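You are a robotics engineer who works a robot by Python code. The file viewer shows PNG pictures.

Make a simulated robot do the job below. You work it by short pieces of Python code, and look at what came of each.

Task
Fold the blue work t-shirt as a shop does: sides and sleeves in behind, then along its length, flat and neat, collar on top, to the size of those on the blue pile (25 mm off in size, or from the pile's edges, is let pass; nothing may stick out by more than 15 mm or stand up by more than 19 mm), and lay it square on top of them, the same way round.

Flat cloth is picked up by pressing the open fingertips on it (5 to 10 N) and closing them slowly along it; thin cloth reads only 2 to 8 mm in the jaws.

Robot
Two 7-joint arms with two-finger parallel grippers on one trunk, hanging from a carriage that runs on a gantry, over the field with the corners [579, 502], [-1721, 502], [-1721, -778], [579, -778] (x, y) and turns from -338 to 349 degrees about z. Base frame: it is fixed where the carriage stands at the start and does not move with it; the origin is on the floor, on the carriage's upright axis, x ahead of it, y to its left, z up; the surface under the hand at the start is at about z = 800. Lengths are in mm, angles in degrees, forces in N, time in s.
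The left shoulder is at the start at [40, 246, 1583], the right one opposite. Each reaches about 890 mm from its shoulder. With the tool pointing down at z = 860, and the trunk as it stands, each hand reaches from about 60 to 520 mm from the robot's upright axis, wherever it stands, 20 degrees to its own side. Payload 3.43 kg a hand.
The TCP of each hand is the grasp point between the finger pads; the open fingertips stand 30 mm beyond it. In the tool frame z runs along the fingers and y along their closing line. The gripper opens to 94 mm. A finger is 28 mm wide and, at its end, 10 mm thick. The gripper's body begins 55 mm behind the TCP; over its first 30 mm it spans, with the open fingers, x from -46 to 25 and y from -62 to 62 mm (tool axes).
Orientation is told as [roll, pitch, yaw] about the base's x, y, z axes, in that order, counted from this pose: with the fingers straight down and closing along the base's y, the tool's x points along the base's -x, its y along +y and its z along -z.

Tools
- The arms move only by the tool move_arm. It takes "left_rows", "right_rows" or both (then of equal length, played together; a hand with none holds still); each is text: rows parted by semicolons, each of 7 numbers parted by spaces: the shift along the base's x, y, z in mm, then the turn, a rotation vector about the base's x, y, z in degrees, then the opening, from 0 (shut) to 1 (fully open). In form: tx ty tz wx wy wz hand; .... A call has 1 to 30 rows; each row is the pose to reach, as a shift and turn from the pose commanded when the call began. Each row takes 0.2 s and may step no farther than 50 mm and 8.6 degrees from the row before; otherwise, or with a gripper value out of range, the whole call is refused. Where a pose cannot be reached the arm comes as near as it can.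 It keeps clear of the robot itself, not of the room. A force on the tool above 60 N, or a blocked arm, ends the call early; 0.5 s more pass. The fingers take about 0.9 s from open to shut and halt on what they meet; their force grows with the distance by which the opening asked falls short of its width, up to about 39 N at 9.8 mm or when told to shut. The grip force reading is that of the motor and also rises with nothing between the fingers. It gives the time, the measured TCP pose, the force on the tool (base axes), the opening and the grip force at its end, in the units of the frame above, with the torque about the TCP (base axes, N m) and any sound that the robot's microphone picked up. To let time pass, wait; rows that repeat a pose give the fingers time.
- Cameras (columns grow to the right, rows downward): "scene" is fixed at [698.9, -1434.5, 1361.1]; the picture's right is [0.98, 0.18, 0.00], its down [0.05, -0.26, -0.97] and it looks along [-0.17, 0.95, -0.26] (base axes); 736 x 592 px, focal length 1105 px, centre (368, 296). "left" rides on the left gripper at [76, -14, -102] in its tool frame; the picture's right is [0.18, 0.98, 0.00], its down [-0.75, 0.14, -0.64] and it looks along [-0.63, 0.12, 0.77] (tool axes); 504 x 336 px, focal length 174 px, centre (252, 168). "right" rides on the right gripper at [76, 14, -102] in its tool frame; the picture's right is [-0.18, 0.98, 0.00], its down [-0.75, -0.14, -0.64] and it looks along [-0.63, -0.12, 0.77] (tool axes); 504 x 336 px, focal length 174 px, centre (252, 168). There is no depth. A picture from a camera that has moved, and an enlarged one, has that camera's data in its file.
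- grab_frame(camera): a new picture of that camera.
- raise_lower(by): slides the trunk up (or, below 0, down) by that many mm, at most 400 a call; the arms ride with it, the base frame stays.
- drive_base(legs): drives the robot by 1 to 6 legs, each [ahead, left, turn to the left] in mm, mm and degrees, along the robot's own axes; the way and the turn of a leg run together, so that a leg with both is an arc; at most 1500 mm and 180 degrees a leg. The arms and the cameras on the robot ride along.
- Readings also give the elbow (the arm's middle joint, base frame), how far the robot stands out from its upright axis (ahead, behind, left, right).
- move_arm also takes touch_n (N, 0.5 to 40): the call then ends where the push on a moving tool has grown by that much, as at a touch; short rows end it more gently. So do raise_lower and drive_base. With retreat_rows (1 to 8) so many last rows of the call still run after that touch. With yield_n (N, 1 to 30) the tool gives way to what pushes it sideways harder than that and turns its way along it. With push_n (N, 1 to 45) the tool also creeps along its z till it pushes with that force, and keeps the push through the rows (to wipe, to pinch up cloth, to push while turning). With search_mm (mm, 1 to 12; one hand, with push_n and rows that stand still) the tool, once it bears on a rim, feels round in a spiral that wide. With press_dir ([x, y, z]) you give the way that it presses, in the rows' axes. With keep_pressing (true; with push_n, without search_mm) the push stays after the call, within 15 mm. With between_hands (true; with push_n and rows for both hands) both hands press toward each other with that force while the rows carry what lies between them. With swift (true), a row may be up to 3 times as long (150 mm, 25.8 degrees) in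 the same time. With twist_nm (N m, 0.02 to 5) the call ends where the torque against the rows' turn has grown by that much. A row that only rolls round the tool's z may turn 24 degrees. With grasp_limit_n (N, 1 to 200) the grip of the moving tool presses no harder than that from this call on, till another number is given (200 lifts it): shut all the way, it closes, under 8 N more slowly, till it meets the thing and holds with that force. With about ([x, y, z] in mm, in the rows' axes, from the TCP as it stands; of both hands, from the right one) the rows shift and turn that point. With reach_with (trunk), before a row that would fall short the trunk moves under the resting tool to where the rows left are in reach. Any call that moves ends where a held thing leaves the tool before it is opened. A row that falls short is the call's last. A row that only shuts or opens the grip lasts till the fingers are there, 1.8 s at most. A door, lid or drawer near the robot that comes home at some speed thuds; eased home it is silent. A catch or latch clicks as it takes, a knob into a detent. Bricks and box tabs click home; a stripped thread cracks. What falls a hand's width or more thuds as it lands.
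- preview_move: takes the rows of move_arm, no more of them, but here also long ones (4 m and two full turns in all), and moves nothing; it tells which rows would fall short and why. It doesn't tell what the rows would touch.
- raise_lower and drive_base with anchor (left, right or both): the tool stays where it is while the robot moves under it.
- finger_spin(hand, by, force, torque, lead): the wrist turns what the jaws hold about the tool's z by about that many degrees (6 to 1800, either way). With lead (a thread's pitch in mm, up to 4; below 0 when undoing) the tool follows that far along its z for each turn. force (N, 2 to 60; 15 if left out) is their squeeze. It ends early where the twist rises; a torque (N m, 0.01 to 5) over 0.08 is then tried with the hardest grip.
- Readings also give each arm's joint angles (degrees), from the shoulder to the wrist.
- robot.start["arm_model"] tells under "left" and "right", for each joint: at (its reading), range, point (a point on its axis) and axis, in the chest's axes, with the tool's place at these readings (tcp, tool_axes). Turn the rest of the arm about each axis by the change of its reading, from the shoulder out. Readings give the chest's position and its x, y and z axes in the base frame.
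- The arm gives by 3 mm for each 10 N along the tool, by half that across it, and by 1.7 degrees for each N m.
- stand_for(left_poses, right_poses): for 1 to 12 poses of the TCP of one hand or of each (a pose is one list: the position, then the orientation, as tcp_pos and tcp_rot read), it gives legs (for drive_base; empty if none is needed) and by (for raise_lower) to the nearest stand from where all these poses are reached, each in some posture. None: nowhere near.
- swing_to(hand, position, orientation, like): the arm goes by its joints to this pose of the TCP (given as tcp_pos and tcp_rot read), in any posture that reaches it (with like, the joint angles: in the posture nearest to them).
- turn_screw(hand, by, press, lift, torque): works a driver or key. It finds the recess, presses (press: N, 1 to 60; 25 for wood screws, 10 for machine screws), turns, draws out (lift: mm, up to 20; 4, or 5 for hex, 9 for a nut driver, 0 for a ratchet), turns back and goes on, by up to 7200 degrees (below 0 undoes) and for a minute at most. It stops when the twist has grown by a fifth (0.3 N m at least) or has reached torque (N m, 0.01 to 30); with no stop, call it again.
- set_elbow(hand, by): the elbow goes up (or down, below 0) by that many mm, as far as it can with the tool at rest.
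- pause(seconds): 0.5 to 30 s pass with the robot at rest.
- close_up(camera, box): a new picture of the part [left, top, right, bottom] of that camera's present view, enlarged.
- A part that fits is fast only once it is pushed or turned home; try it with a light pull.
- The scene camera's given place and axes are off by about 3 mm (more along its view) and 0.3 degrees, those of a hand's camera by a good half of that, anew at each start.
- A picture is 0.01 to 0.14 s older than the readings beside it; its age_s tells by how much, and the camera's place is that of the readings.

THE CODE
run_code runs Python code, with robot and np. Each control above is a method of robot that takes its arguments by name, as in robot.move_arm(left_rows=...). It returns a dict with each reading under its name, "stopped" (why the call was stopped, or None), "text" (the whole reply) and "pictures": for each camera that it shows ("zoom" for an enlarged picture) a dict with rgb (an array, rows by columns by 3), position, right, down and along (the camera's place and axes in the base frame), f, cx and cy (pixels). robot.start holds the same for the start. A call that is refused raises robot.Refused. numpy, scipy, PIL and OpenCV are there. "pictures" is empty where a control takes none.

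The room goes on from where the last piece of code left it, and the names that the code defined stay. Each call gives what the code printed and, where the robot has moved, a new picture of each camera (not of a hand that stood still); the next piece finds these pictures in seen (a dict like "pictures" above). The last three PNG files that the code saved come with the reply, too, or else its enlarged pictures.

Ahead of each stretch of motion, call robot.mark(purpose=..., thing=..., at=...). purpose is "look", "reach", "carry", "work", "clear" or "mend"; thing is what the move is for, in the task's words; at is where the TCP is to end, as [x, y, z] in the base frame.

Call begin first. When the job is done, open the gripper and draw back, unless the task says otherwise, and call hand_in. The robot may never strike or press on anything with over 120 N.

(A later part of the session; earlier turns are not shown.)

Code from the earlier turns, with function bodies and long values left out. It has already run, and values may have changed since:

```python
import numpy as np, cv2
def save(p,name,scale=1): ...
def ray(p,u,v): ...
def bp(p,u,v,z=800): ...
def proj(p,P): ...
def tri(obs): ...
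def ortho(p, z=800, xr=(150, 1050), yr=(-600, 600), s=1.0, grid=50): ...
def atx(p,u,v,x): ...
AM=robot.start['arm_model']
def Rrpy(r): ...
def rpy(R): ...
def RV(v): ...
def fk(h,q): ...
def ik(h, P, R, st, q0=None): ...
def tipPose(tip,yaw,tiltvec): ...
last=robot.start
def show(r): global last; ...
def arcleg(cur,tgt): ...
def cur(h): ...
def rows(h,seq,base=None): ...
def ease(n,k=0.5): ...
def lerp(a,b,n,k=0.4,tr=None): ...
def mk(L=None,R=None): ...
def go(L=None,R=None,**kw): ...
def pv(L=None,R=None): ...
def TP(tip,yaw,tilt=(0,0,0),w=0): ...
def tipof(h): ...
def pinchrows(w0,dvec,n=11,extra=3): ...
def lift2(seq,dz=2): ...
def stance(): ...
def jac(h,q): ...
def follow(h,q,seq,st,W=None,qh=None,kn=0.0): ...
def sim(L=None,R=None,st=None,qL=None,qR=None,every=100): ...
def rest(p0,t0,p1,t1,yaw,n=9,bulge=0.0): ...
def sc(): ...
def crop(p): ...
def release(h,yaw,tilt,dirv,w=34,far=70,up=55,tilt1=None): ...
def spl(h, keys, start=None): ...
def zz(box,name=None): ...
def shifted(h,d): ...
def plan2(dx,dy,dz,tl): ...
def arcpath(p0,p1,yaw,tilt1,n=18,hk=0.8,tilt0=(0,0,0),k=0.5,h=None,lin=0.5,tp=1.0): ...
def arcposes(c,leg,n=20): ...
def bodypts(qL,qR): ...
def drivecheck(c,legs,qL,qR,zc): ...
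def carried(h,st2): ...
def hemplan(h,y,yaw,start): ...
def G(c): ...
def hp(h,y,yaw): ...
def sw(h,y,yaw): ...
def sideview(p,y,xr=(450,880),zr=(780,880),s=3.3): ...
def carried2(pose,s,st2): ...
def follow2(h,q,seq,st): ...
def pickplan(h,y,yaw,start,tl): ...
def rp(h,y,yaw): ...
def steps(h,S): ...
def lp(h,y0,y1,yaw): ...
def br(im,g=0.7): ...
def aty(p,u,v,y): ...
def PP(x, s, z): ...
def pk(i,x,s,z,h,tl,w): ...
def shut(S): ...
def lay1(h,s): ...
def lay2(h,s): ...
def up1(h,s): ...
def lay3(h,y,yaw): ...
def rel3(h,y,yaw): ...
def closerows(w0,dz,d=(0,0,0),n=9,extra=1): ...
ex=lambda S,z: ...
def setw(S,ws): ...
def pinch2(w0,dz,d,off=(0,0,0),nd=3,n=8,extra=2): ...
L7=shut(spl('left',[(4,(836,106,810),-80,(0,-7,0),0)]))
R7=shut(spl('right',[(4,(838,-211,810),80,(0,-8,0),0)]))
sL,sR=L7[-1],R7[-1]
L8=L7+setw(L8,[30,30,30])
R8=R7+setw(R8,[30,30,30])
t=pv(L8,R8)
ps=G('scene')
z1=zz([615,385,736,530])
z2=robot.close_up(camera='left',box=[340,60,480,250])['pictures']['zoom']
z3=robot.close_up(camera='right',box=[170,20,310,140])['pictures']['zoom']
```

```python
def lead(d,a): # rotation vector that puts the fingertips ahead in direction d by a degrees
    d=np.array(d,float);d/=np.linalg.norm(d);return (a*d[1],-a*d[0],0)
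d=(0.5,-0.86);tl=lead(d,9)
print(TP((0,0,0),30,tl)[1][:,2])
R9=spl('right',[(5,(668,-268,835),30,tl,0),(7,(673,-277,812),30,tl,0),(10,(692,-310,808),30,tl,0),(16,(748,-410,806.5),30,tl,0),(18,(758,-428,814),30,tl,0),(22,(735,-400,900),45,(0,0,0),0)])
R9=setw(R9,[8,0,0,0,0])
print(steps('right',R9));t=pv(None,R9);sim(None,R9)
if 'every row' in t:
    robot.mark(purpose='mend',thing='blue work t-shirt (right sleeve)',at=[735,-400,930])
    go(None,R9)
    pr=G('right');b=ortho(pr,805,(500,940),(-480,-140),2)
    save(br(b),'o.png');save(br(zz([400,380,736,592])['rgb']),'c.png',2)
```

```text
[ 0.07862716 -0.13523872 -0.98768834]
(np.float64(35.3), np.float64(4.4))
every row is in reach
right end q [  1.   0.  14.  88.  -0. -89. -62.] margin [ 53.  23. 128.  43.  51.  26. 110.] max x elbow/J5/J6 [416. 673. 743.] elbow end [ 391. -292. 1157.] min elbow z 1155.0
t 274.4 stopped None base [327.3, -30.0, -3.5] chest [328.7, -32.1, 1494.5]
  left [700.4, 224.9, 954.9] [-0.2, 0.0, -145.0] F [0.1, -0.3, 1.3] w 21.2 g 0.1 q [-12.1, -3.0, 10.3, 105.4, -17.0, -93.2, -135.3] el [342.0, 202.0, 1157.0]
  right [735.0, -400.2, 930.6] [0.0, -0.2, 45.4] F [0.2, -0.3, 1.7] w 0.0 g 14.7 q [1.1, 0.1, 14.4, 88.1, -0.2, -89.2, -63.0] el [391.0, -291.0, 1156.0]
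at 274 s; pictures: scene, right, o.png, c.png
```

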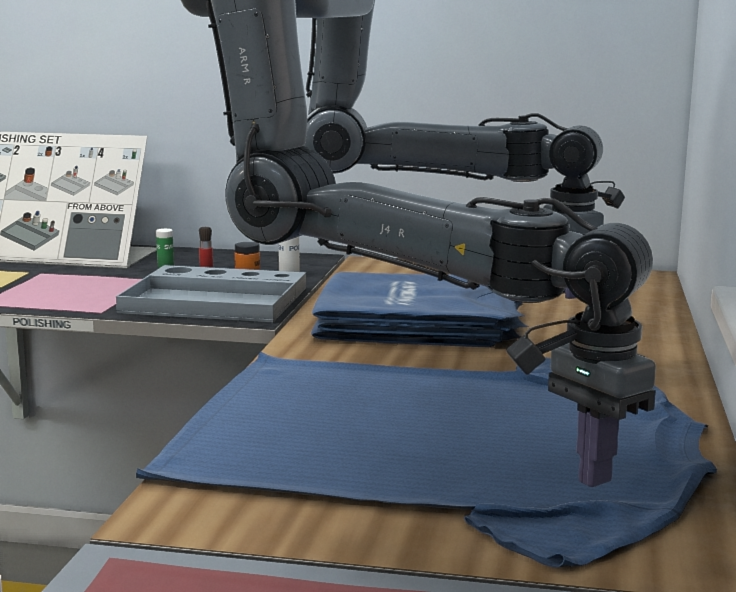

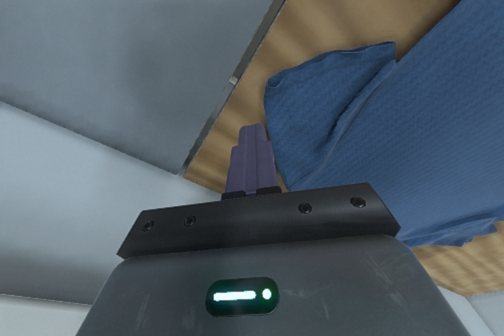

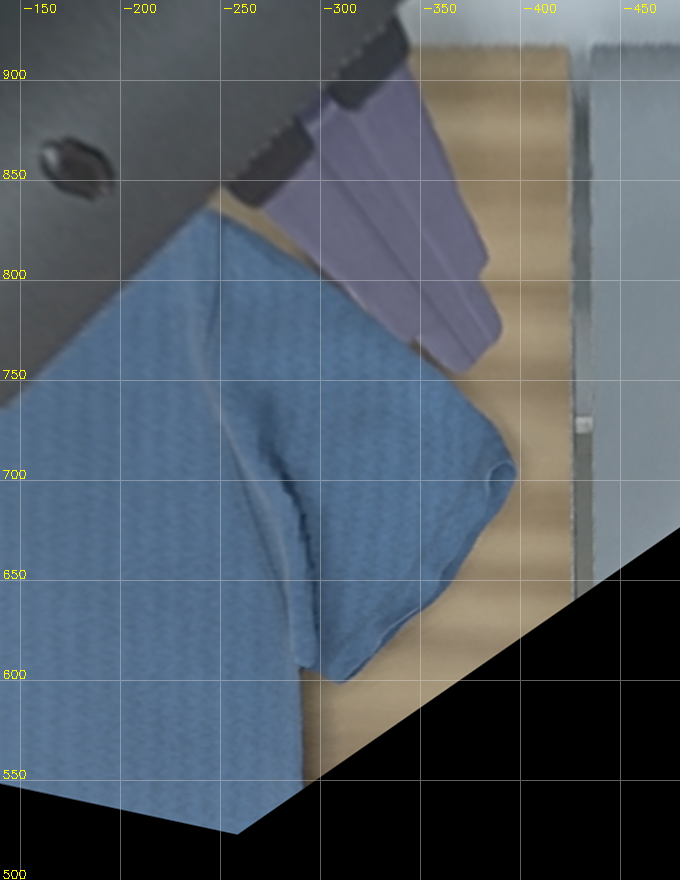

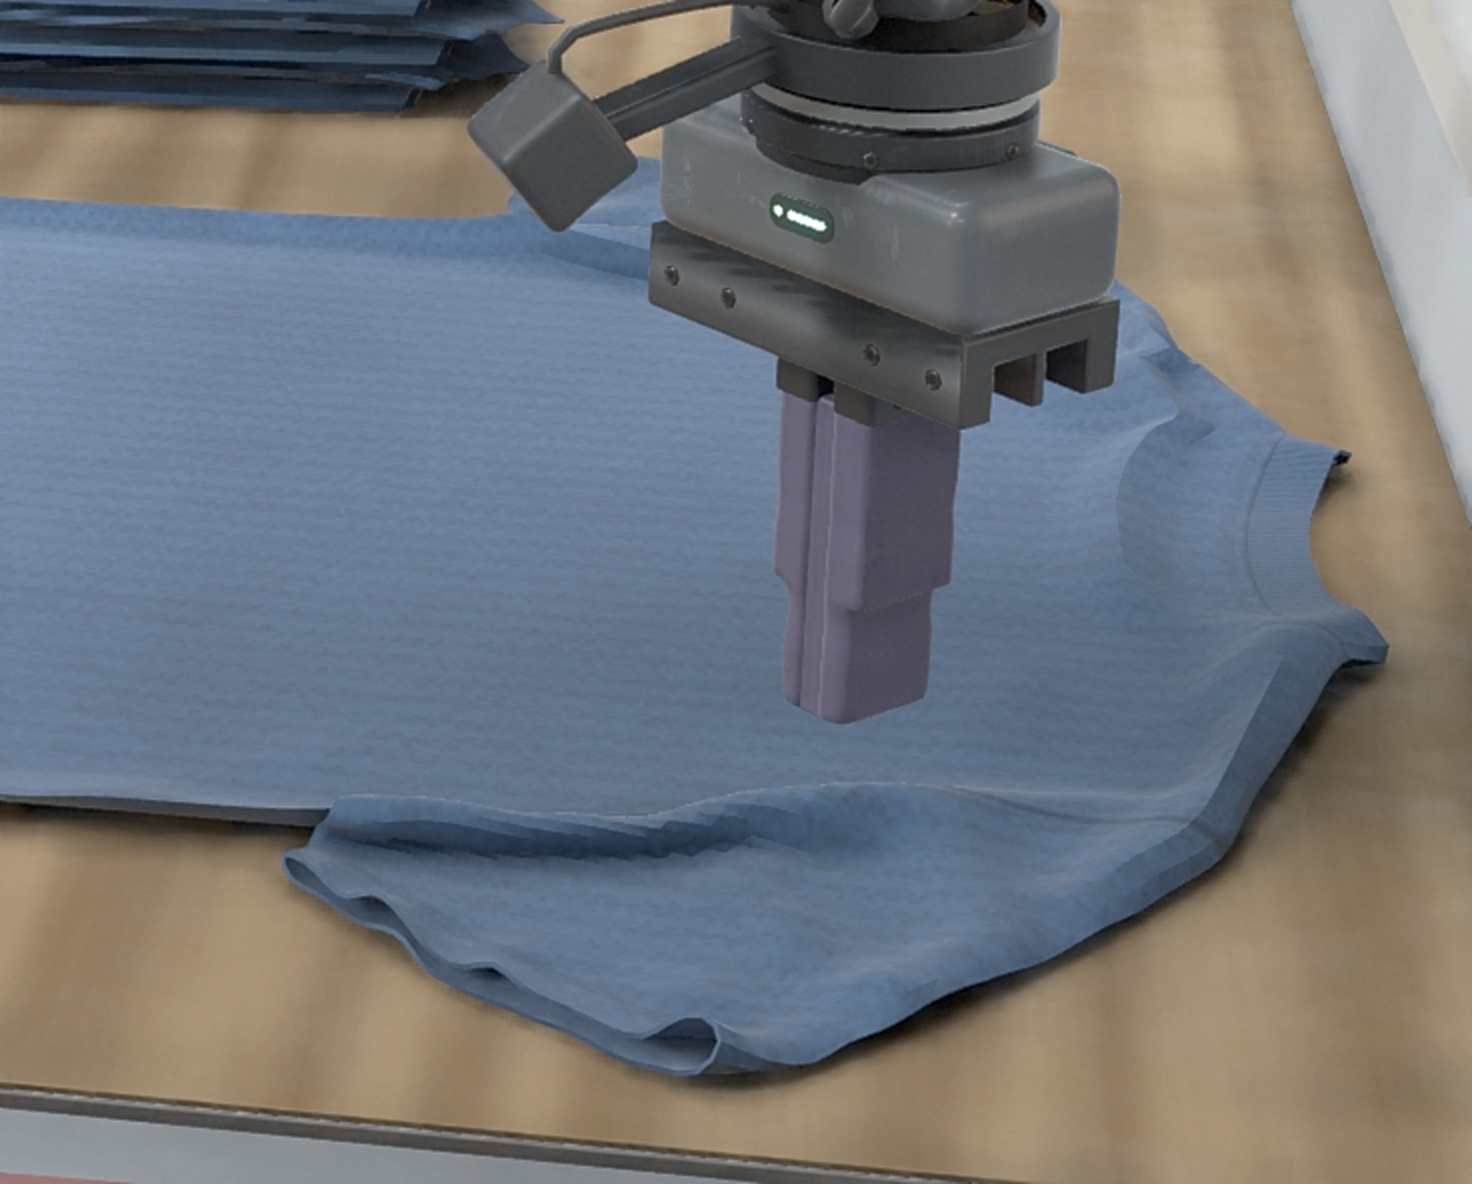

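```python
def rep(h,o,tag=''):
    Q=np.array([a for a,b,e in o]);PT=np.array([b for a,b,e in o]);E=max(e for a,b,e in o);rg=np.array(AM[h]['range'])
    marg=np.minimum(Q-rg[:,0],rg[:,1]-Q).min(0)
    print('  ',tag,h,'err %.1f'%E,'marg',marg.round(),'elbow max x %.0f max y %.0f min x %.0f min z %.0f'%(PT[:,3,0].max(),PT[:,3,1].max(),PT[:,3,0].min(),PT[:,3,2].min()),'wrist max x %.0f'%PT[:,4:6,0].max(),'end q',Q[-1].round())
    return Q[-1]
def foldR():
    L=[TP((703,-376,830),180),TP((703,-376,802),180),TP((703,-363,802),180)]+arcpath((703,-363,803),(729,-4,815),180,(-15,0,0),n=20)
    R=[TP((228,-268,830),0),TP((228,-268,802),0),TP((228,-255,802),0)]+arcpath((228,-255,803),(232,-116,812),0,(-15,0,0),n=20)
    return L,R
def foldL():
    L=[TP((708,262,830),180),TP((708,262,802),180),TP((708,248,802),180)]+arcpath((708,248,803),(722,-105,820),180,(15,0,0),n=20)
    R=[TP((245,186,830),0),TP((245,186,802),0),TP((245,172,802),0)]+arcpath((245,172,803),(245,35,812),0,(15,0,0),n=20)
    return L,R
print(TP((0,0,0),180,(-15,0,0))[1][:,2])
for st,dy in [([450,150,-90,1494],260),([380,110,-75,1494],260),([350,70,-65,1494],270),([330,30,-55,1494],270)]:
    print(st)
    L,R=foldR();qs={}
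    for h,S in (('left',L),('right',R)):
        c=carried(h,st);o=follow2(h,last[h+'_joint angles'],lerp(c,S[0],20)+S[1:],st);qs[h]=(rep(h,o,'R'),S[-1])
    st2=[st[0],st[1]+dy,st[2],st[3]];L,R=foldL()
    for h,S in (('left',L),('right',R)):
        P,Rm,w=qs[h][1];c=(P+[0,dy,80],Rm,w);o=follow2(h,qs[h][0],lerp(c,S[0],20)+S[1:],st2);rep(h,o,'L')
```

```text
[ 0.         -0.25881905 -0.96592583]
[450, 150, -90, 1494]
   R left err 0.0 marg [ 22.   2. 124.  20.  68.  22.  38.] elbow max x 700 max y 312 min x 585 min z 1154 wrist max x 735 end q [ -43.  -20.   23.  106.  -14.  -45. -109.]
   R right err 0.0 marg [ 37.  23. 131.  40.  73.  26.  97.] elbow max x 198 max y 246 min x 129 min z 1154 wrist max x 232 end q [-29.  14. -16. 100.   3. -53. -71.]
   L left err 29.1 marg [ 15.   2. 126.   2.  66.   9.  62.] elbow max x 719 max y 599 min x 586 min z 1154 wrist max x 728 end q [ 49.   2.   1.   4.  -0. -64. -92.]
   L right err 0.0 marg [ 32.  22. 133.  29.  74.  23.  95.] elbow max x 211 max y 529 min x 120 min z 1154 wrist max x 245 end q [  5.  -1.  -3.  69.  -9. -88. -77.]
[380, 110, -75, 1494]
   R left err 0.0 marg [ 34.   2. 113.  19.  57.  22.  38.] elbow max x 657 max y 257 min x 487 min z 1154 wrist max x 739 end q [ -32.  -19.   34.  102.  -27.  -53. -120.]
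   R right err 0.0 marg [ 29.  22. 118.  32.  60.  26. 104.] elbow max x 154 max y 151 min x 14 min z 1154 wrist max x 232 end q [-37.  19. -29. 103.  24. -50. -62.]
   L left err 707.5 marg [ 28.   2. 112.   2.  40.  10.  62.] elbow max x 710 max y 558 min x 484 min z 1154 wrist max x 785 end q [ 91.  -0.  -9.   4. -44. -28. -56.]
   L right err 0.0 marg [ 26.  19. 114.  25.  48.  25.  96.] elbow max x 164 max y 439 min x -12 min z 1156 wrist max x 245 end q [-11.  -4.   2.  85.  -2. -88. -76.]
[350, 70, -65, 1494]
   R left err 18.2 marg [ 35.   9. 119.  18.  46.  22.  38.] elbow max x 655 max y 258 min x 477 min z 1154 wrist max x 751 end q [ -31.   -9.   28.   99.  -34.  -54. -113.]
   R right err 0.0 marg [ 23.  21. 113.  29.  47.  26. 107.] elbow max x 151 max y 83 min x -22 min z 1154 wrist max x 232 end q [-43.  16. -34. 103.  37. -45. -60.]
   L left err 1316.2 marg [ 2.  8.  2.  2.  2. 10.  2.] elbow max x 855 max y 548 min x 464 min z 1154 wrist max x 1131 end q [ 168.   53. -145.    4.  -82.  -84.  170.]
   L right err 0.0 marg [ 19.  16. 109.  25.  33.  28.  99.] elbow max x 142 max y 376 min x -32 min z 1167 wrist max x 245 end q [-20.  -7.   7.  93.   0. -86. -73.]
[330, 30, -55, 1494]
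   R left err 1211.2 marg [49.  2.  2.  2.  2.  2.  2.] elbow max x 878 max y 236 min x 424 min z 1154 wrist max x 875 end q [-12. -21.  31.  95.  29. -75. 170.]
   R right err 0.0 marg [ 14.  19. 117.  28.  42.  26. 106.] elbow max x 163 max y 47 min x -20 min z 1154 wrist max x 291 end q [-50.   5. -30. 101.  42. -36. -62.]
   L left err 1065.5 marg [2. 2. 2. 2. 2. 2. 2.] elbow max x 850 max y 651 min x 301 min z 1170 wrist max x 784 end q [ 78. -21. 145. 142.  82. 113. -98.]
   L right err 0.0 marg [  9.  10. 113.  27.  31.  33.  97.] elbow max x 129 max y 334 min x -21 min z 1191 wrist max x 245 end q [-30. -13.  11.  99.   2. -82. -72.]
at 274 s; pictures: none, as the robot has not moved
```

```python
c=last['robot x, y, heading']
l1=arcleg(c,[300,70,-80]);l2=arcleg([300,70,-80],[455,150,-90]);print(l1,l2)
drivecheck(c,[l1,l2],last['left_joint angles'],last['right_joint angles'],stance()[3])
l=arcleg(c,[420,150,-90]);print(l);drivecheck(c,[l],last['left_joint angles'],last['right_joint angles'],stance()[3])
pr=G('right');save(br(pr['rgb']),'a.png',1.5)
```

```text
[-93.76688070090152, 60.8471865283612, -76.5] [-66.27051684038204, 161.58765293569482, -10.0]
base x 293.0 455.0 y -30.0 150.0
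   left_elbow max x [ 689.  151. 1157.] max y 208.0 end [ 689.  151. 1157.]
   left_wrist max x [ 751.   35. 1144.] max y 226.0 end [ 733. -206. 1144.]
   left_tip max x [751.  36. 924.] max y 227.0 end [ 734. -206.  924.]
   left_cam max x [ 846.   43. 1056.] max y 281.0 end [ 792. -280. 1056.]
   right_elbow max x [ 388. -289. 1156.] max y 73.0 end [ 200.   73. 1156.]
   right_wrist max x [ 732. -399. 1120.] max y -276.0 end [ 111. -276. 1120.]
   right_tip max x [ 732. -399.  900.] max y -276.0 end [ 112. -276.  900.]
   right_cam max x [ 665. -467. 1032.] max y -214.0 end [  40. -214. 1032.]
[-74.46314131444403, 210.25955046916346, -86.5]
base x 322.0 420.0 y -30.0 150.0
   left_elbow max x [ 654.  151. 1157.] max y 243.0 end [ 654.  151. 1157.]
   left_wrist max x [ 785.   10. 1144.] max y 226.0 end [ 698. -206. 1144.]
   left_tip max x [785.  10. 924.] max y 227.0 end [ 699. -206.  924.]
   left_cam max x [ 879.   -4. 1056.] max y 281.0 end [ 757. -280. 1056.]
   right_elbow max x [ 388. -289. 1156.] max y 73.0 end [ 165.   73. 1156.]
   right_wrist max x [ 732. -399. 1120.] max y -276.0 end [  76. -276. 1120.]
   right_tip max x [ 732. -399.  900.] max y -276.0 end [  77. -276.  900.]
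   right_cam max x [ 665. -467. 1032.] max y -214.0 end [   5. -214. 1032.]
at 274 s; pictures: a.png
```

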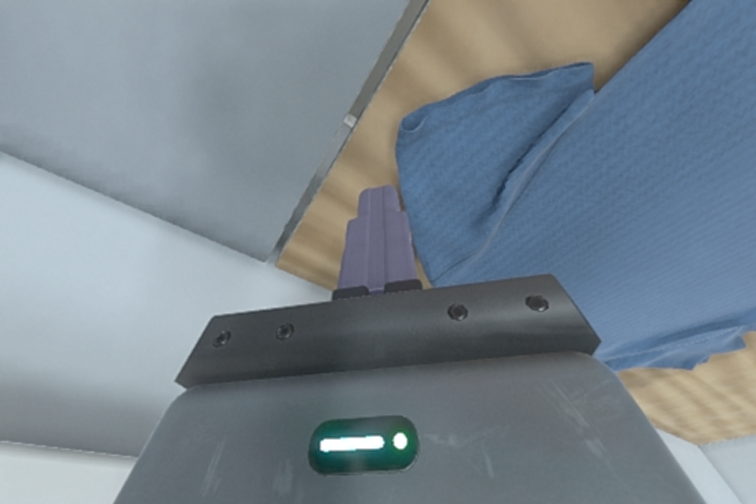

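```python
robot.mark(purpose='reach',thing='blue work t-shirt (right sleeve and hem corner)',at=[703,-376,855])
c=last['robot x, y, heading']
l1=arcleg(c,[305,70,-80]);l2=arcleg([305,70,-80],[452,150,-90])
show(robot.drive_base(legs=[l1,l2]))
pl=G('left');pr=G('right')
a=ortho(pl,805,(500,940),(-460,0),1.8);b=ortho(pr,805,(150,590),(-400,60),1.8)
save(br(np.hstack([a,b])),'o.png')
LA=spl('left',[(7,(708,-345,880),186,(0,0,0),32),(11,(703,-376,822),182,(0,0,0),32)])
RA=spl('right',[(7,(205,-270,868),-5,(0,0,0),32),(11,(228,-268,822),0,(0,0,0),32)])
print(steps('left',LA),steps('right',RA));pv(LA,RA);L,R=foldR();sim(LA+L[1:],RA+R[1:])
```

```text
t 279.4 stopped None base [451.8, 144.0, -90.7] chest [454.7, 144.1, 1494.5]
  left [729.5, -214.7, 955.0] [-0.2, 0.1, 127.7] F [-0.1, 0.0, 3.4] w 21.2 g 0.0 q [-12.1, -3.0, 10.3, 105.4, -17.0, -93.2, -135.3] el [689.0, 142.1, 1157.0]
  right [106.6, -279.4, 930.3] [0.0, -0.2, -41.9] F [-0.7, 0.6, 1.7] w 0.0 g 14.8 q [1.2, 0.1, 14.4, 88.1, -0.1, -89.1, -63.0] el [199.0, 70.0, 1156.0]
(np.float64(25.1), np.float64(8.3)) (np.float64(18.8), np.float64(5.3))
every row is in reach
left end q [ -45.  -21.   23.  106.  -13.  -44. -109.] margin [ 21.   1. 124.  20.  71.  22.  43.] max x elbow/J5/J6 [702. 732. 729.] elbow end [ 595.  308. 1245.] min elbow z 1154.0
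right end q [-30.  14. -16. 100.   2. -53. -71.] margin [ 36.  23. 131.  39.  72.  26.  97.] max x elbow/J5/J6 [204. 212. 232.] elbow end [ 135.  247. 1193.] min elbow z 1155.0
at 279 s; pictures: scene, right, left, o.png
```

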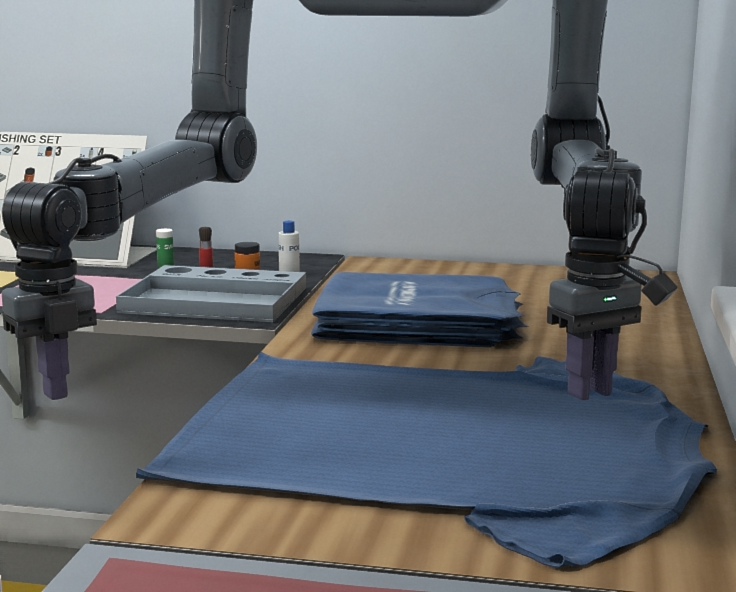

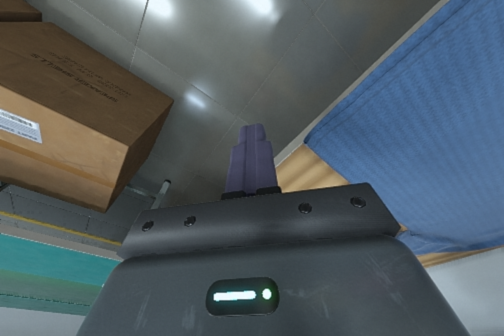

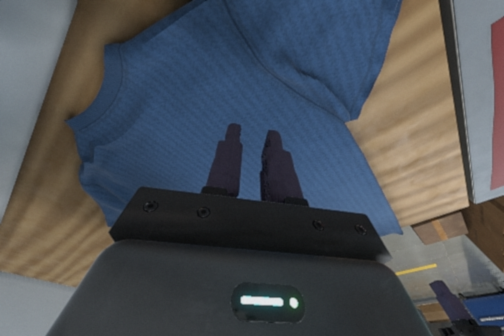

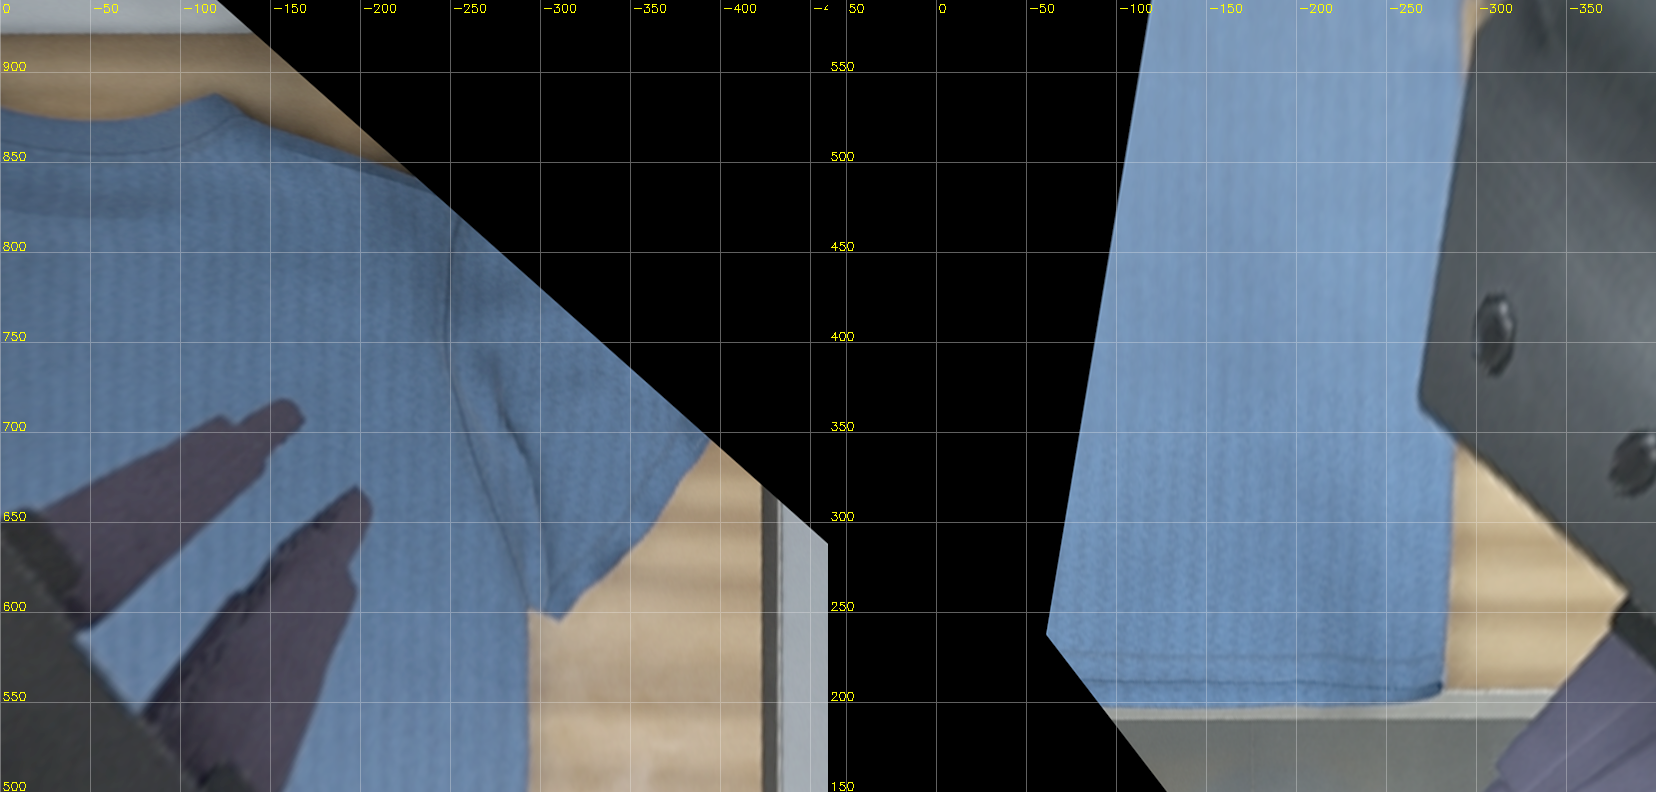

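```python
LA=spl('left',[(7,(708,-345,880),176,(0,0,0),32),(11,(702,-378,822),183,(0,0,0),32)])
RA=spl('right',[(7,(205,-270,868),-5,(0,0,0),30),(11,(229,-268,822),0,(0,0,0),30)])
go(LA,RA)
pl=G('left');pr=G('right')
a=ortho(pl,805,(600,800),(-460,-260),3);b=ortho(pr,805,(160,360),(-370,-170),3)
save(br(np.hstack([a,b])),'o.png')
```

```text
t 282.8 stopped None base [452.2, 144.2, -90.7] chest [455.1, 144.2, 1494.5]
  left [702.0, -379.3, 852.0] [-0.2, 0.1, -177.1] F [-0.2, -0.1, 1.9] w 31.2 g 0.0 q [21.1, -1.4, 2.3, 49.9, 6.8, -70.9, -94.6] el [692.0, -49.0, 1190.0]
  right [229.7, -268.9, 852.5] [0.2, 0.0, 0.1] F [0.9, 1.3, 1.0] w 30.2 g 0.0 q [0.8, 2.9, -4.8, 76.2, -12.6, -76.5, -73.6] el [194.0, 71.0, 1156.0]
at 283 s; pictures: scene, right, left, o.png
```

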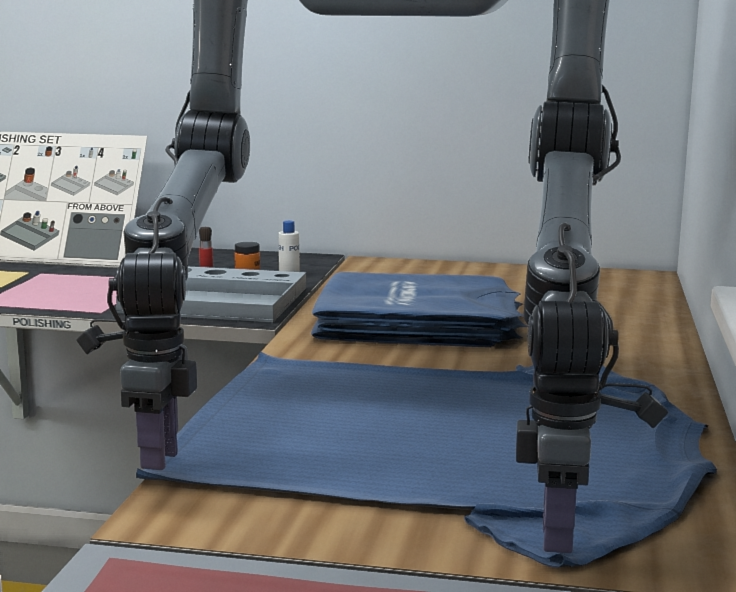

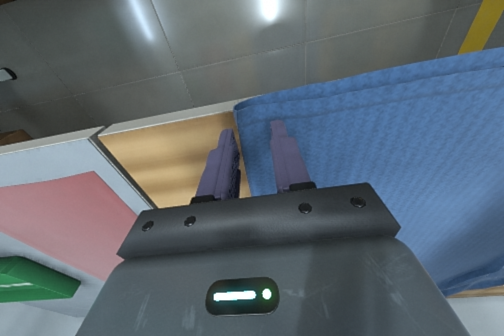

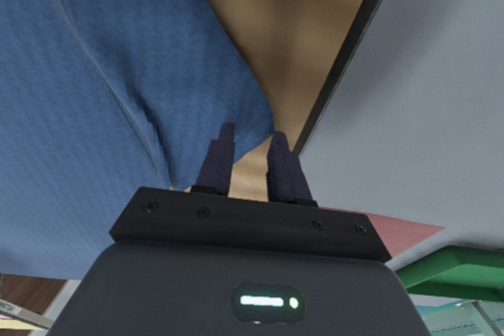

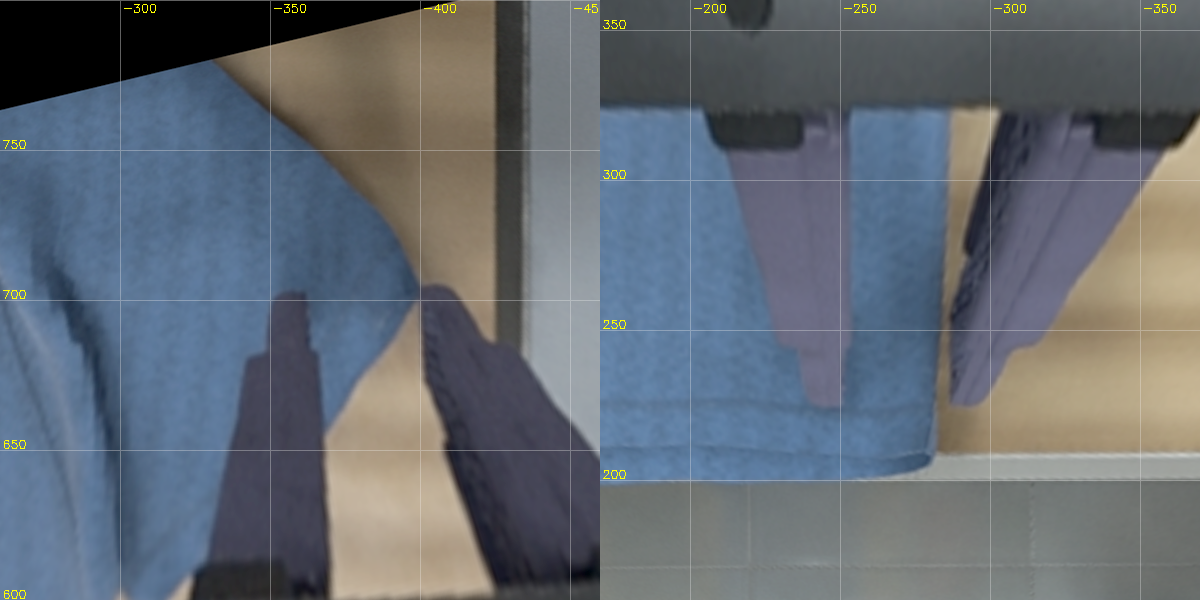

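```python
robot.mark(purpose='reach',thing='blue work t-shirt (right sleeve and hem corner)',at=[705,-362,832])
r=show(robot.move_arm(left_rows=pinch2(31.2,-22.5,(0,1,0),(3,4,0)),right_rows=pinch2(30.2,-22.5,(0,1,0),(0,4,0)),grasp_limit_n=20))
a=robot.close_up(camera='right',box=[170,80,350,200])['pictures']['zoom']
b=robot.close_up(camera='left',box=[150,80,330,200])['pictures']['zoom']
save(br(np.hstack([b['rgb'],a['rgb']])),'a.png',1.5)
```

```text
t 286.5 stopped None base [452.2, 144.2, -90.7] chest [455.0, 143.7, 1495.0]
  left [705.0, -365.4, 832.5] [0.4, 0.0, -176.9] F [-1.8, -2.0, 7.2] w 2.8 g 20.6 q [19.6, -2.0, 3.8, 48.6, 8.4, -67.5, -97.0] el [689.0, -41.0, 1186.0]
  right [229.4, -255.0, 832.3] [-0.2, 0.2, 0.1] F [0.5, -0.5, 5.7] w 3.4 g 21.2 q [-0.6, 3.8, -6.3, 74.2, -11.9, -72.7, -72.9] el [189.0, 79.0, 1156.0]
at 287 s; pictures: scene, right, left, a.png
```

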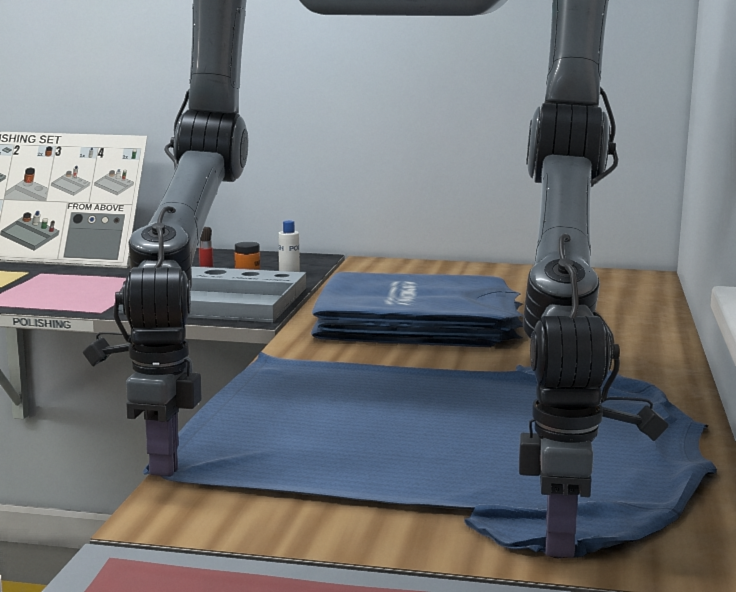

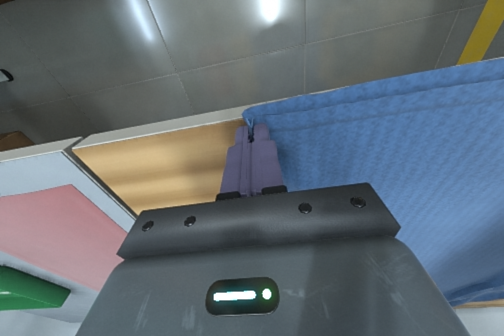

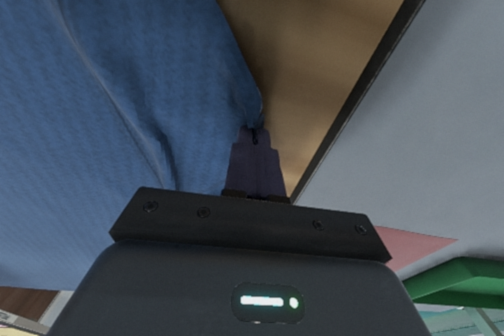

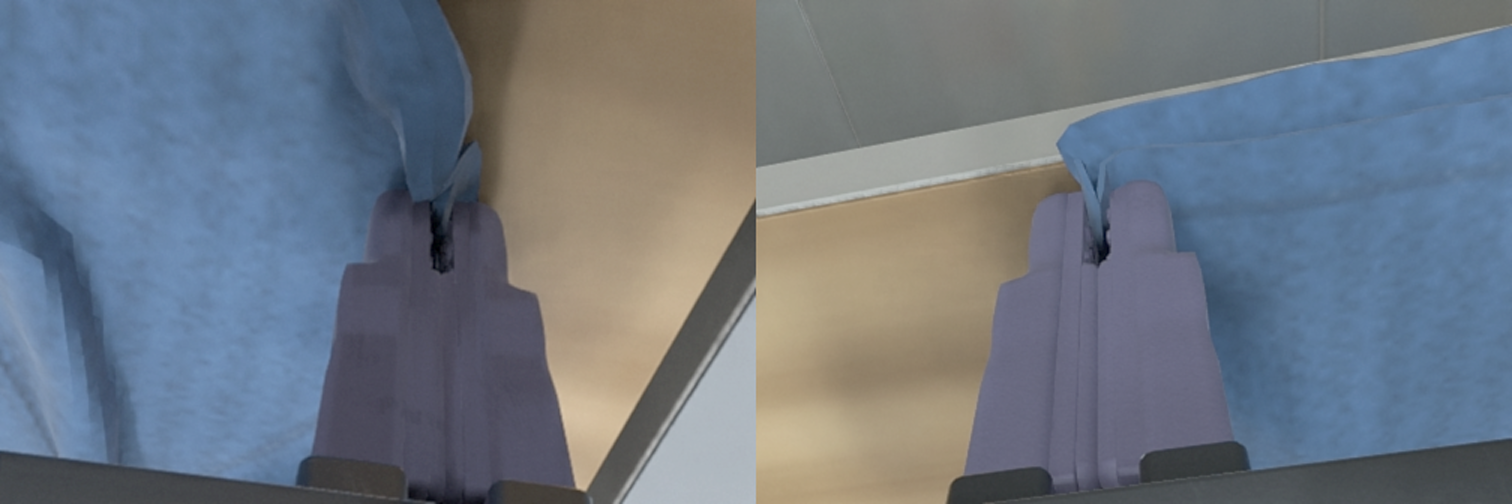

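```python
LF=arcpath((706,-372,805),(720,-19,817),183,(-15,0,0),n=22,hk=0.95)
RF=arcpath((229,-255,805),(232,-123,814),0,(-15,0,0),n=22,hk=0.85)
print(steps('left',LF),steps('right',RF));t=pv(LF,RF);sim(LF,RF)
if 'every row' in t:
    robot.mark(purpose='work',thing='blue work t-shirt (fold the right side in)',at=[720,-11,846])
    go(LF,RF)
    save(br(zz([120,320,736,560])['rgb']),'c.png',2)
    pl=G('left');pr=G('right')
    a=ortho(pl,810,(400,940),(-260,200),1.6);b=ortho(pr,810,(150,690),(-300,160),1.6)
    save(br(np.hstack([a,b])),'o.png')
```

```text
(np.float64(28.1), np.float64(0.9)) (np.float64(10.6), np.float64(0.9))
every row is in reach
left end q [ -43.  -21.   21.  106.  -10.  -45. -108.] margin [ 22.   1. 126.  17.  70.  21.  62.] max x elbow/J5/J6 [710. 700. 720.] elbow end [ 590.  300. 1242.] min elbow z 1155.0
right end q [-29.  15. -17. 100.   1. -54. -69.] margin [ 37.  27. 130.  39.  71.  38.  99.] max x elbow/J5/J6 [190. 210. 232.] elbow end [ 130.  240. 1192.] min elbow z 1155.0
t 291.8 stopped None base [452.2, 144.2, -90.7] chest [455.0, 144.2, 1495.2]
  left [720.2, -7.8, 843.2] [14.6, -0.6, -177.4] F [1.8, -1.3, 2.2] w 2.8 g 20.2 q [-47.5, -0.2, 4.0, 105.8, -4.5, -43.6, -85.7] el [704.1, 330.0, 1243.0]
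  right [231.5, -113.2, 841.6] [-14.7, -0.1, 0.0] F [-0.1, -1.1, 1.5] w 3.2 g 20.8 q [-29.3, 13.7, -15.1, 99.4, 1.2, -53.6, -71.2] el [137.0, 243.0, 1192.0]
at 292 s; pictures: scene, right, left, c.png, o.png
```

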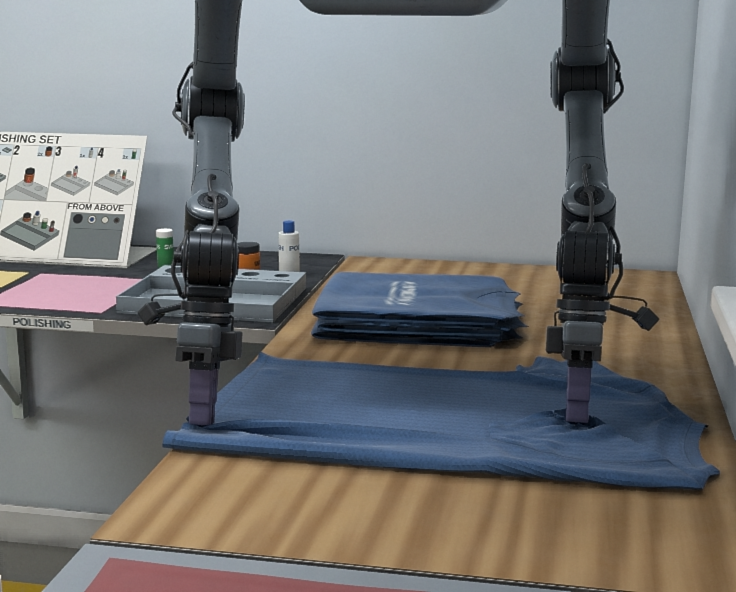

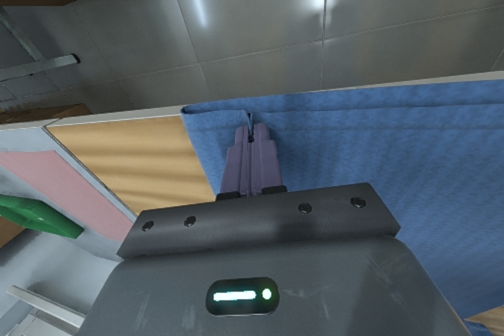

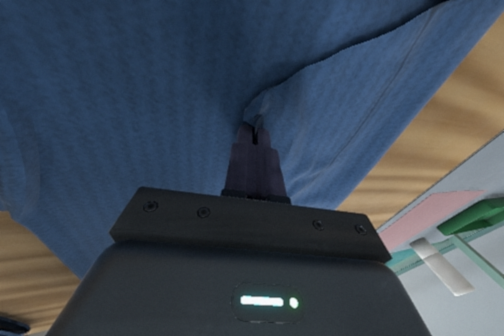

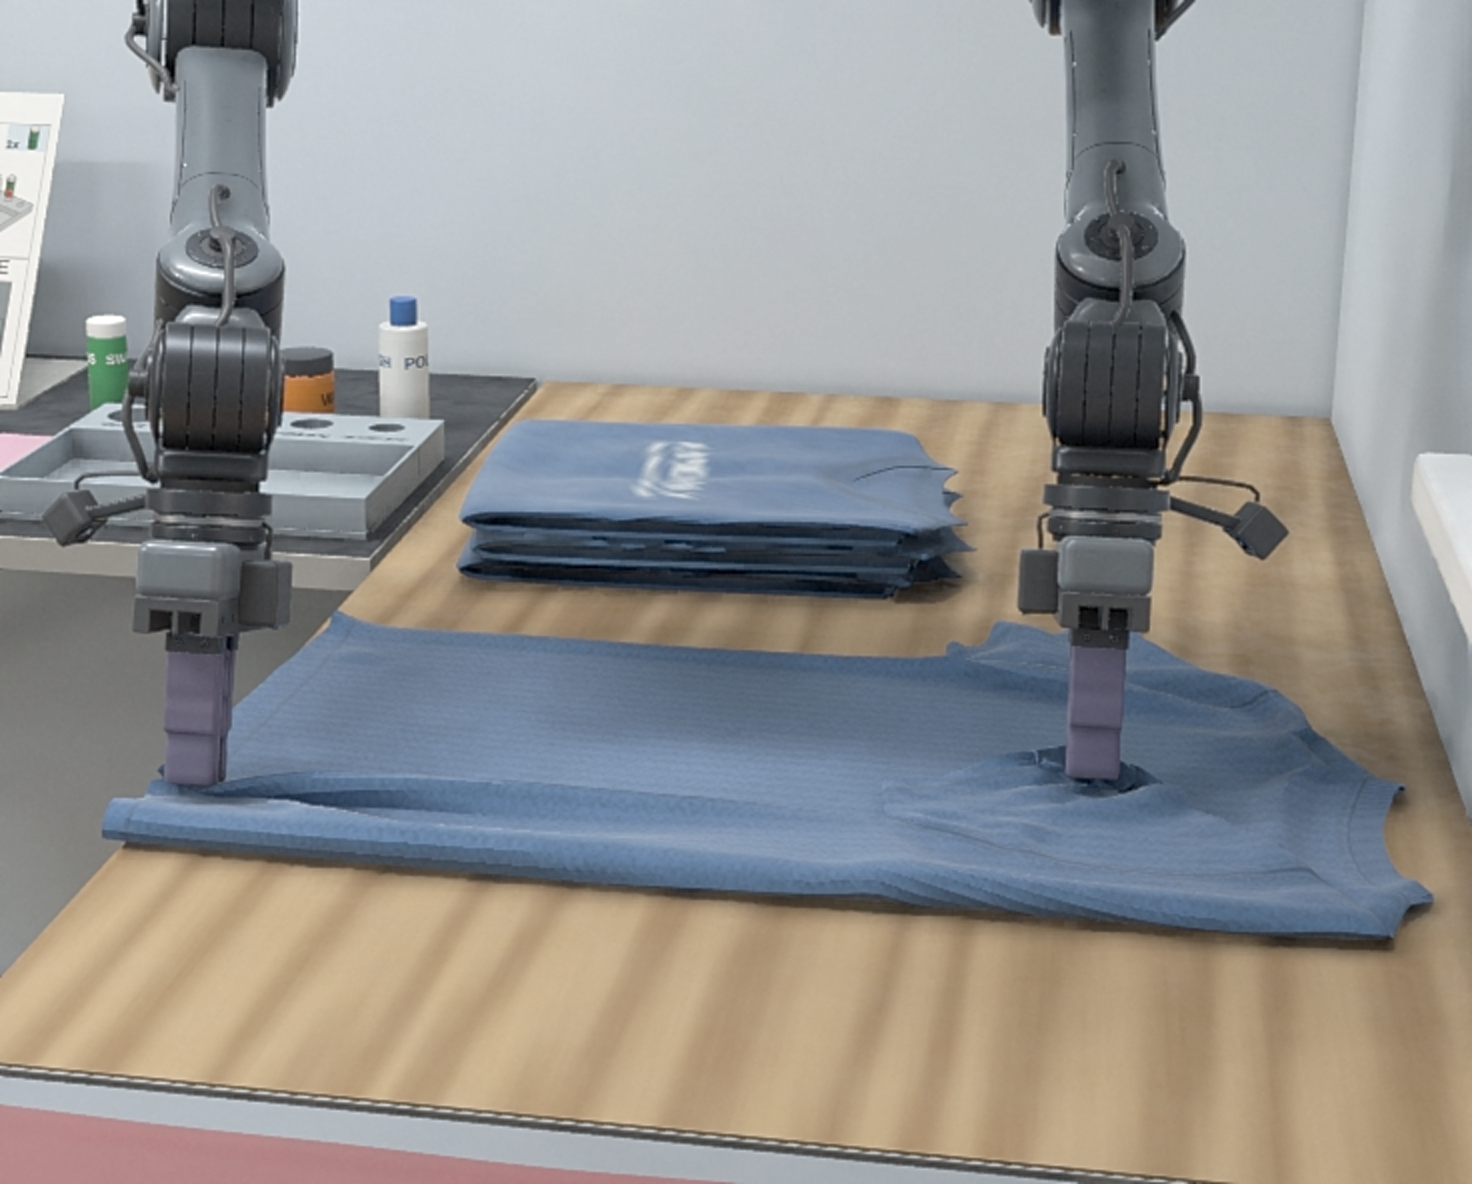

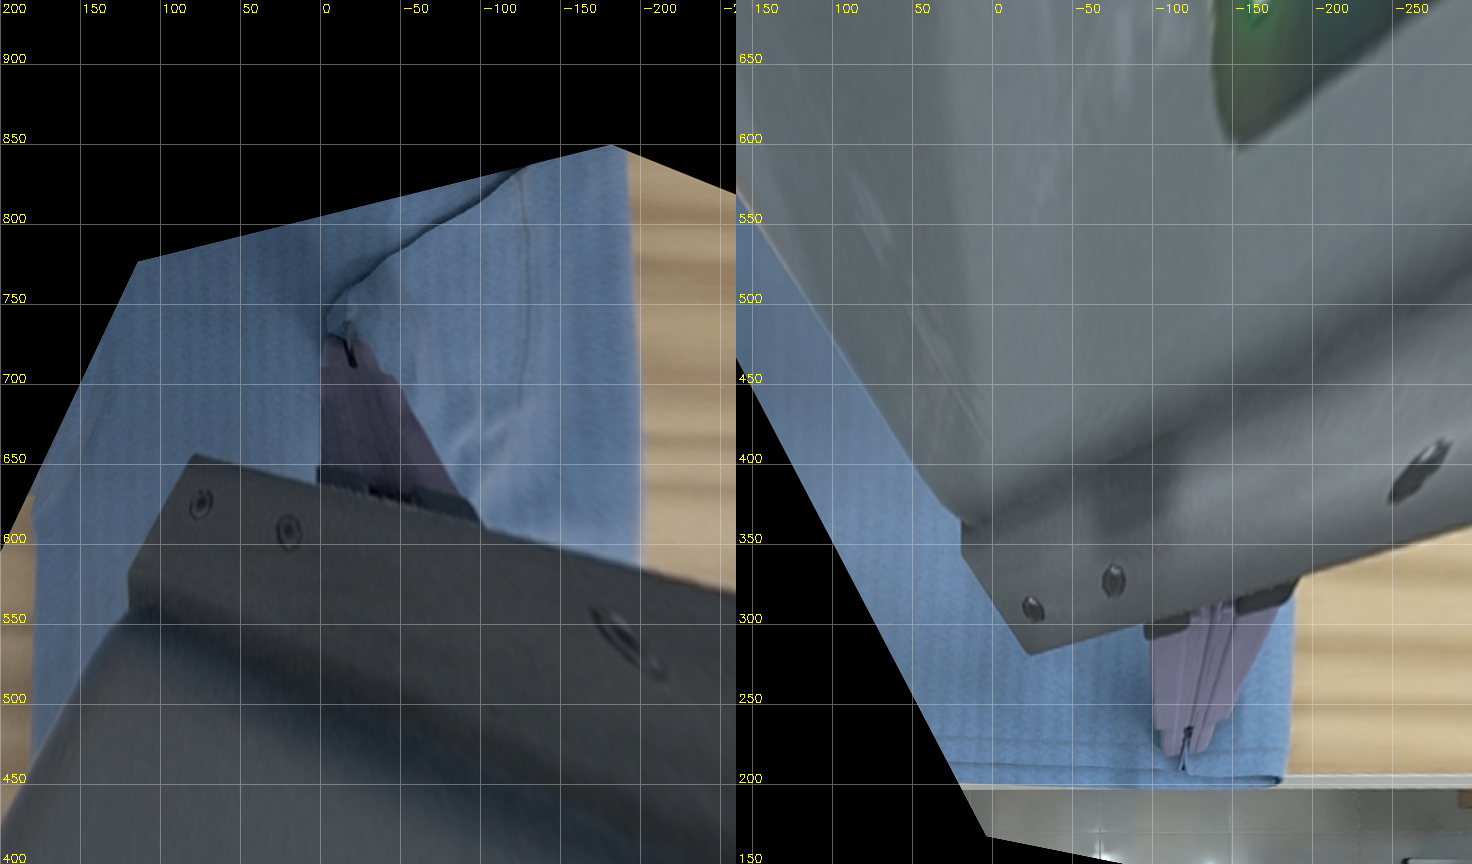

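```python
def release_sweep(h,p,yaw,d,z0,zs,ln=55,w=26,up=75,end=None,nset=4,tl=8):
    d=np.array(d,float);d/=np.linalg.norm(d);t=lead(d,tl);p=np.array(p,float)
    A=shut(spl(h,[(nset,(p[0],p[1],z0),yaw,lead(d,tl*0.4),0)]))
    q=lambda s,z:(p[0]+d[0]*s,p[1]+d[1]*s,z)
    B=spl(h,[(3,q(2,zs),yaw,t,w),(4,q(4,zs),yaw,t,w),(9,q(ln,zs),yaw,t,w),(13,end if end is not None else q(ln+45,zs+up),yaw,(0,0,0),w+4)],start=A[-1])
    return A+setw(B,[w,w,w])
LS=release_sweep('left',(730,-6),181,(0,1),812,813,ln=55,up=95)
RS=release_sweep('right',(233,-108),0,(0,1),810,812.5,ln=55,up=95)
print(steps('left',LS),steps('right',RS));t=pv(LS,RS);sim(LS,RS)
```

```text
(np.float64(36.4), np.float64(4.5)) (np.float64(36.4), np.float64(4.5))
every row is in reach
left end q [-64.  -5.  11. 127. -17. -62. -83.] margin [  2.  18. 136.  17.  67.  41.  87.] max x elbow/J5/J6 [708. 737. 730.] elbow end [ 680.  393. 1322.] min elbow z 1206.0
right end q [-46.  11.  -8. 124. -10. -77. -68.] margin [ 20.  26. 134.  20.  70.  34. 100.] max x elbow/J5/J6 [192. 210. 233.] elbow end [ 149.  325. 1241.] min elbow z 1167.0
at 292 s; pictures: scene
```

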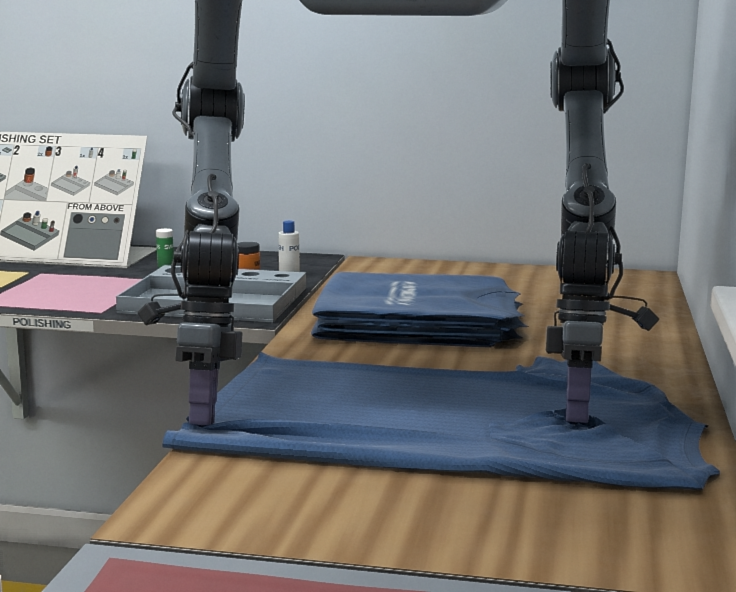

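```python
LS=release_sweep('left',(730,-6),181,(0,1),812,813,ln=50,end=(728,52,905))
RS=release_sweep('right',(233,-108),0,(0,1),810,812.5,ln=55,end=(238,-30,905))
t=pv(LS,RS);sim(LS,RS)
if 'every row' in t:
    robot.mark(purpose='work',thing='blue work t-shirt (lay the right flap flat)',at=[728,52,935])
    go(LS,RS)
    save(br(zz([120,320,736,560])['rgb']),'c.png',2)
    pl=G('left');pr=G('right')
    a=ortho(pl,808,(400,940),(-260,320),1.5);b=ortho(pr,808,(150,690),(-300,260),1.5)
    save(br(np.hstack([a,b])),'o.png')
```

```text
every row is in reach
left end q [-57.  -6.  11. 126. -17. -68. -84.] margin [  9.  17. 136.  18.  67.  41.  87.] max x elbow/J5/J6 [708. 736. 730.] elbow end [ 676.  369. 1287.] min elbow z 1206.0
right end q [-42.  10.  -8. 122. -10. -79. -68.] margin [ 24.  26. 134.  22.  70.  34. 100.] max x elbow/J5/J6 [192. 210. 238.] elbow end [ 157.  308. 1226.] min elbow z 1167.0
t 296.2 stopped None base [452.2, 144.2, -90.7] chest [454.9, 144.4, 1494.8]
  left [727.8, 52.3, 935.0] [-0.1, 0.0, -178.8] F [1.0, 0.5, -0.2] w 29.6 g 0.0 q [-57.2, -6.6, 11.3, 125.8, -15.8, -68.0, -85.2] el [671.0, 369.0, 1286.0]
  right [238.2, -29.9, 934.8] [0.0, 0.0, 0.0] F [-0.8, -0.4, 1.3] w 29.4 g 0.2 q [-41.8, 10.0, -7.6, 121.7, -12.1, -78.7, -66.4] el [156.0, 307.0, 1225.0]
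at 296 s; pictures: scene, right, left, c.png, o.png
```

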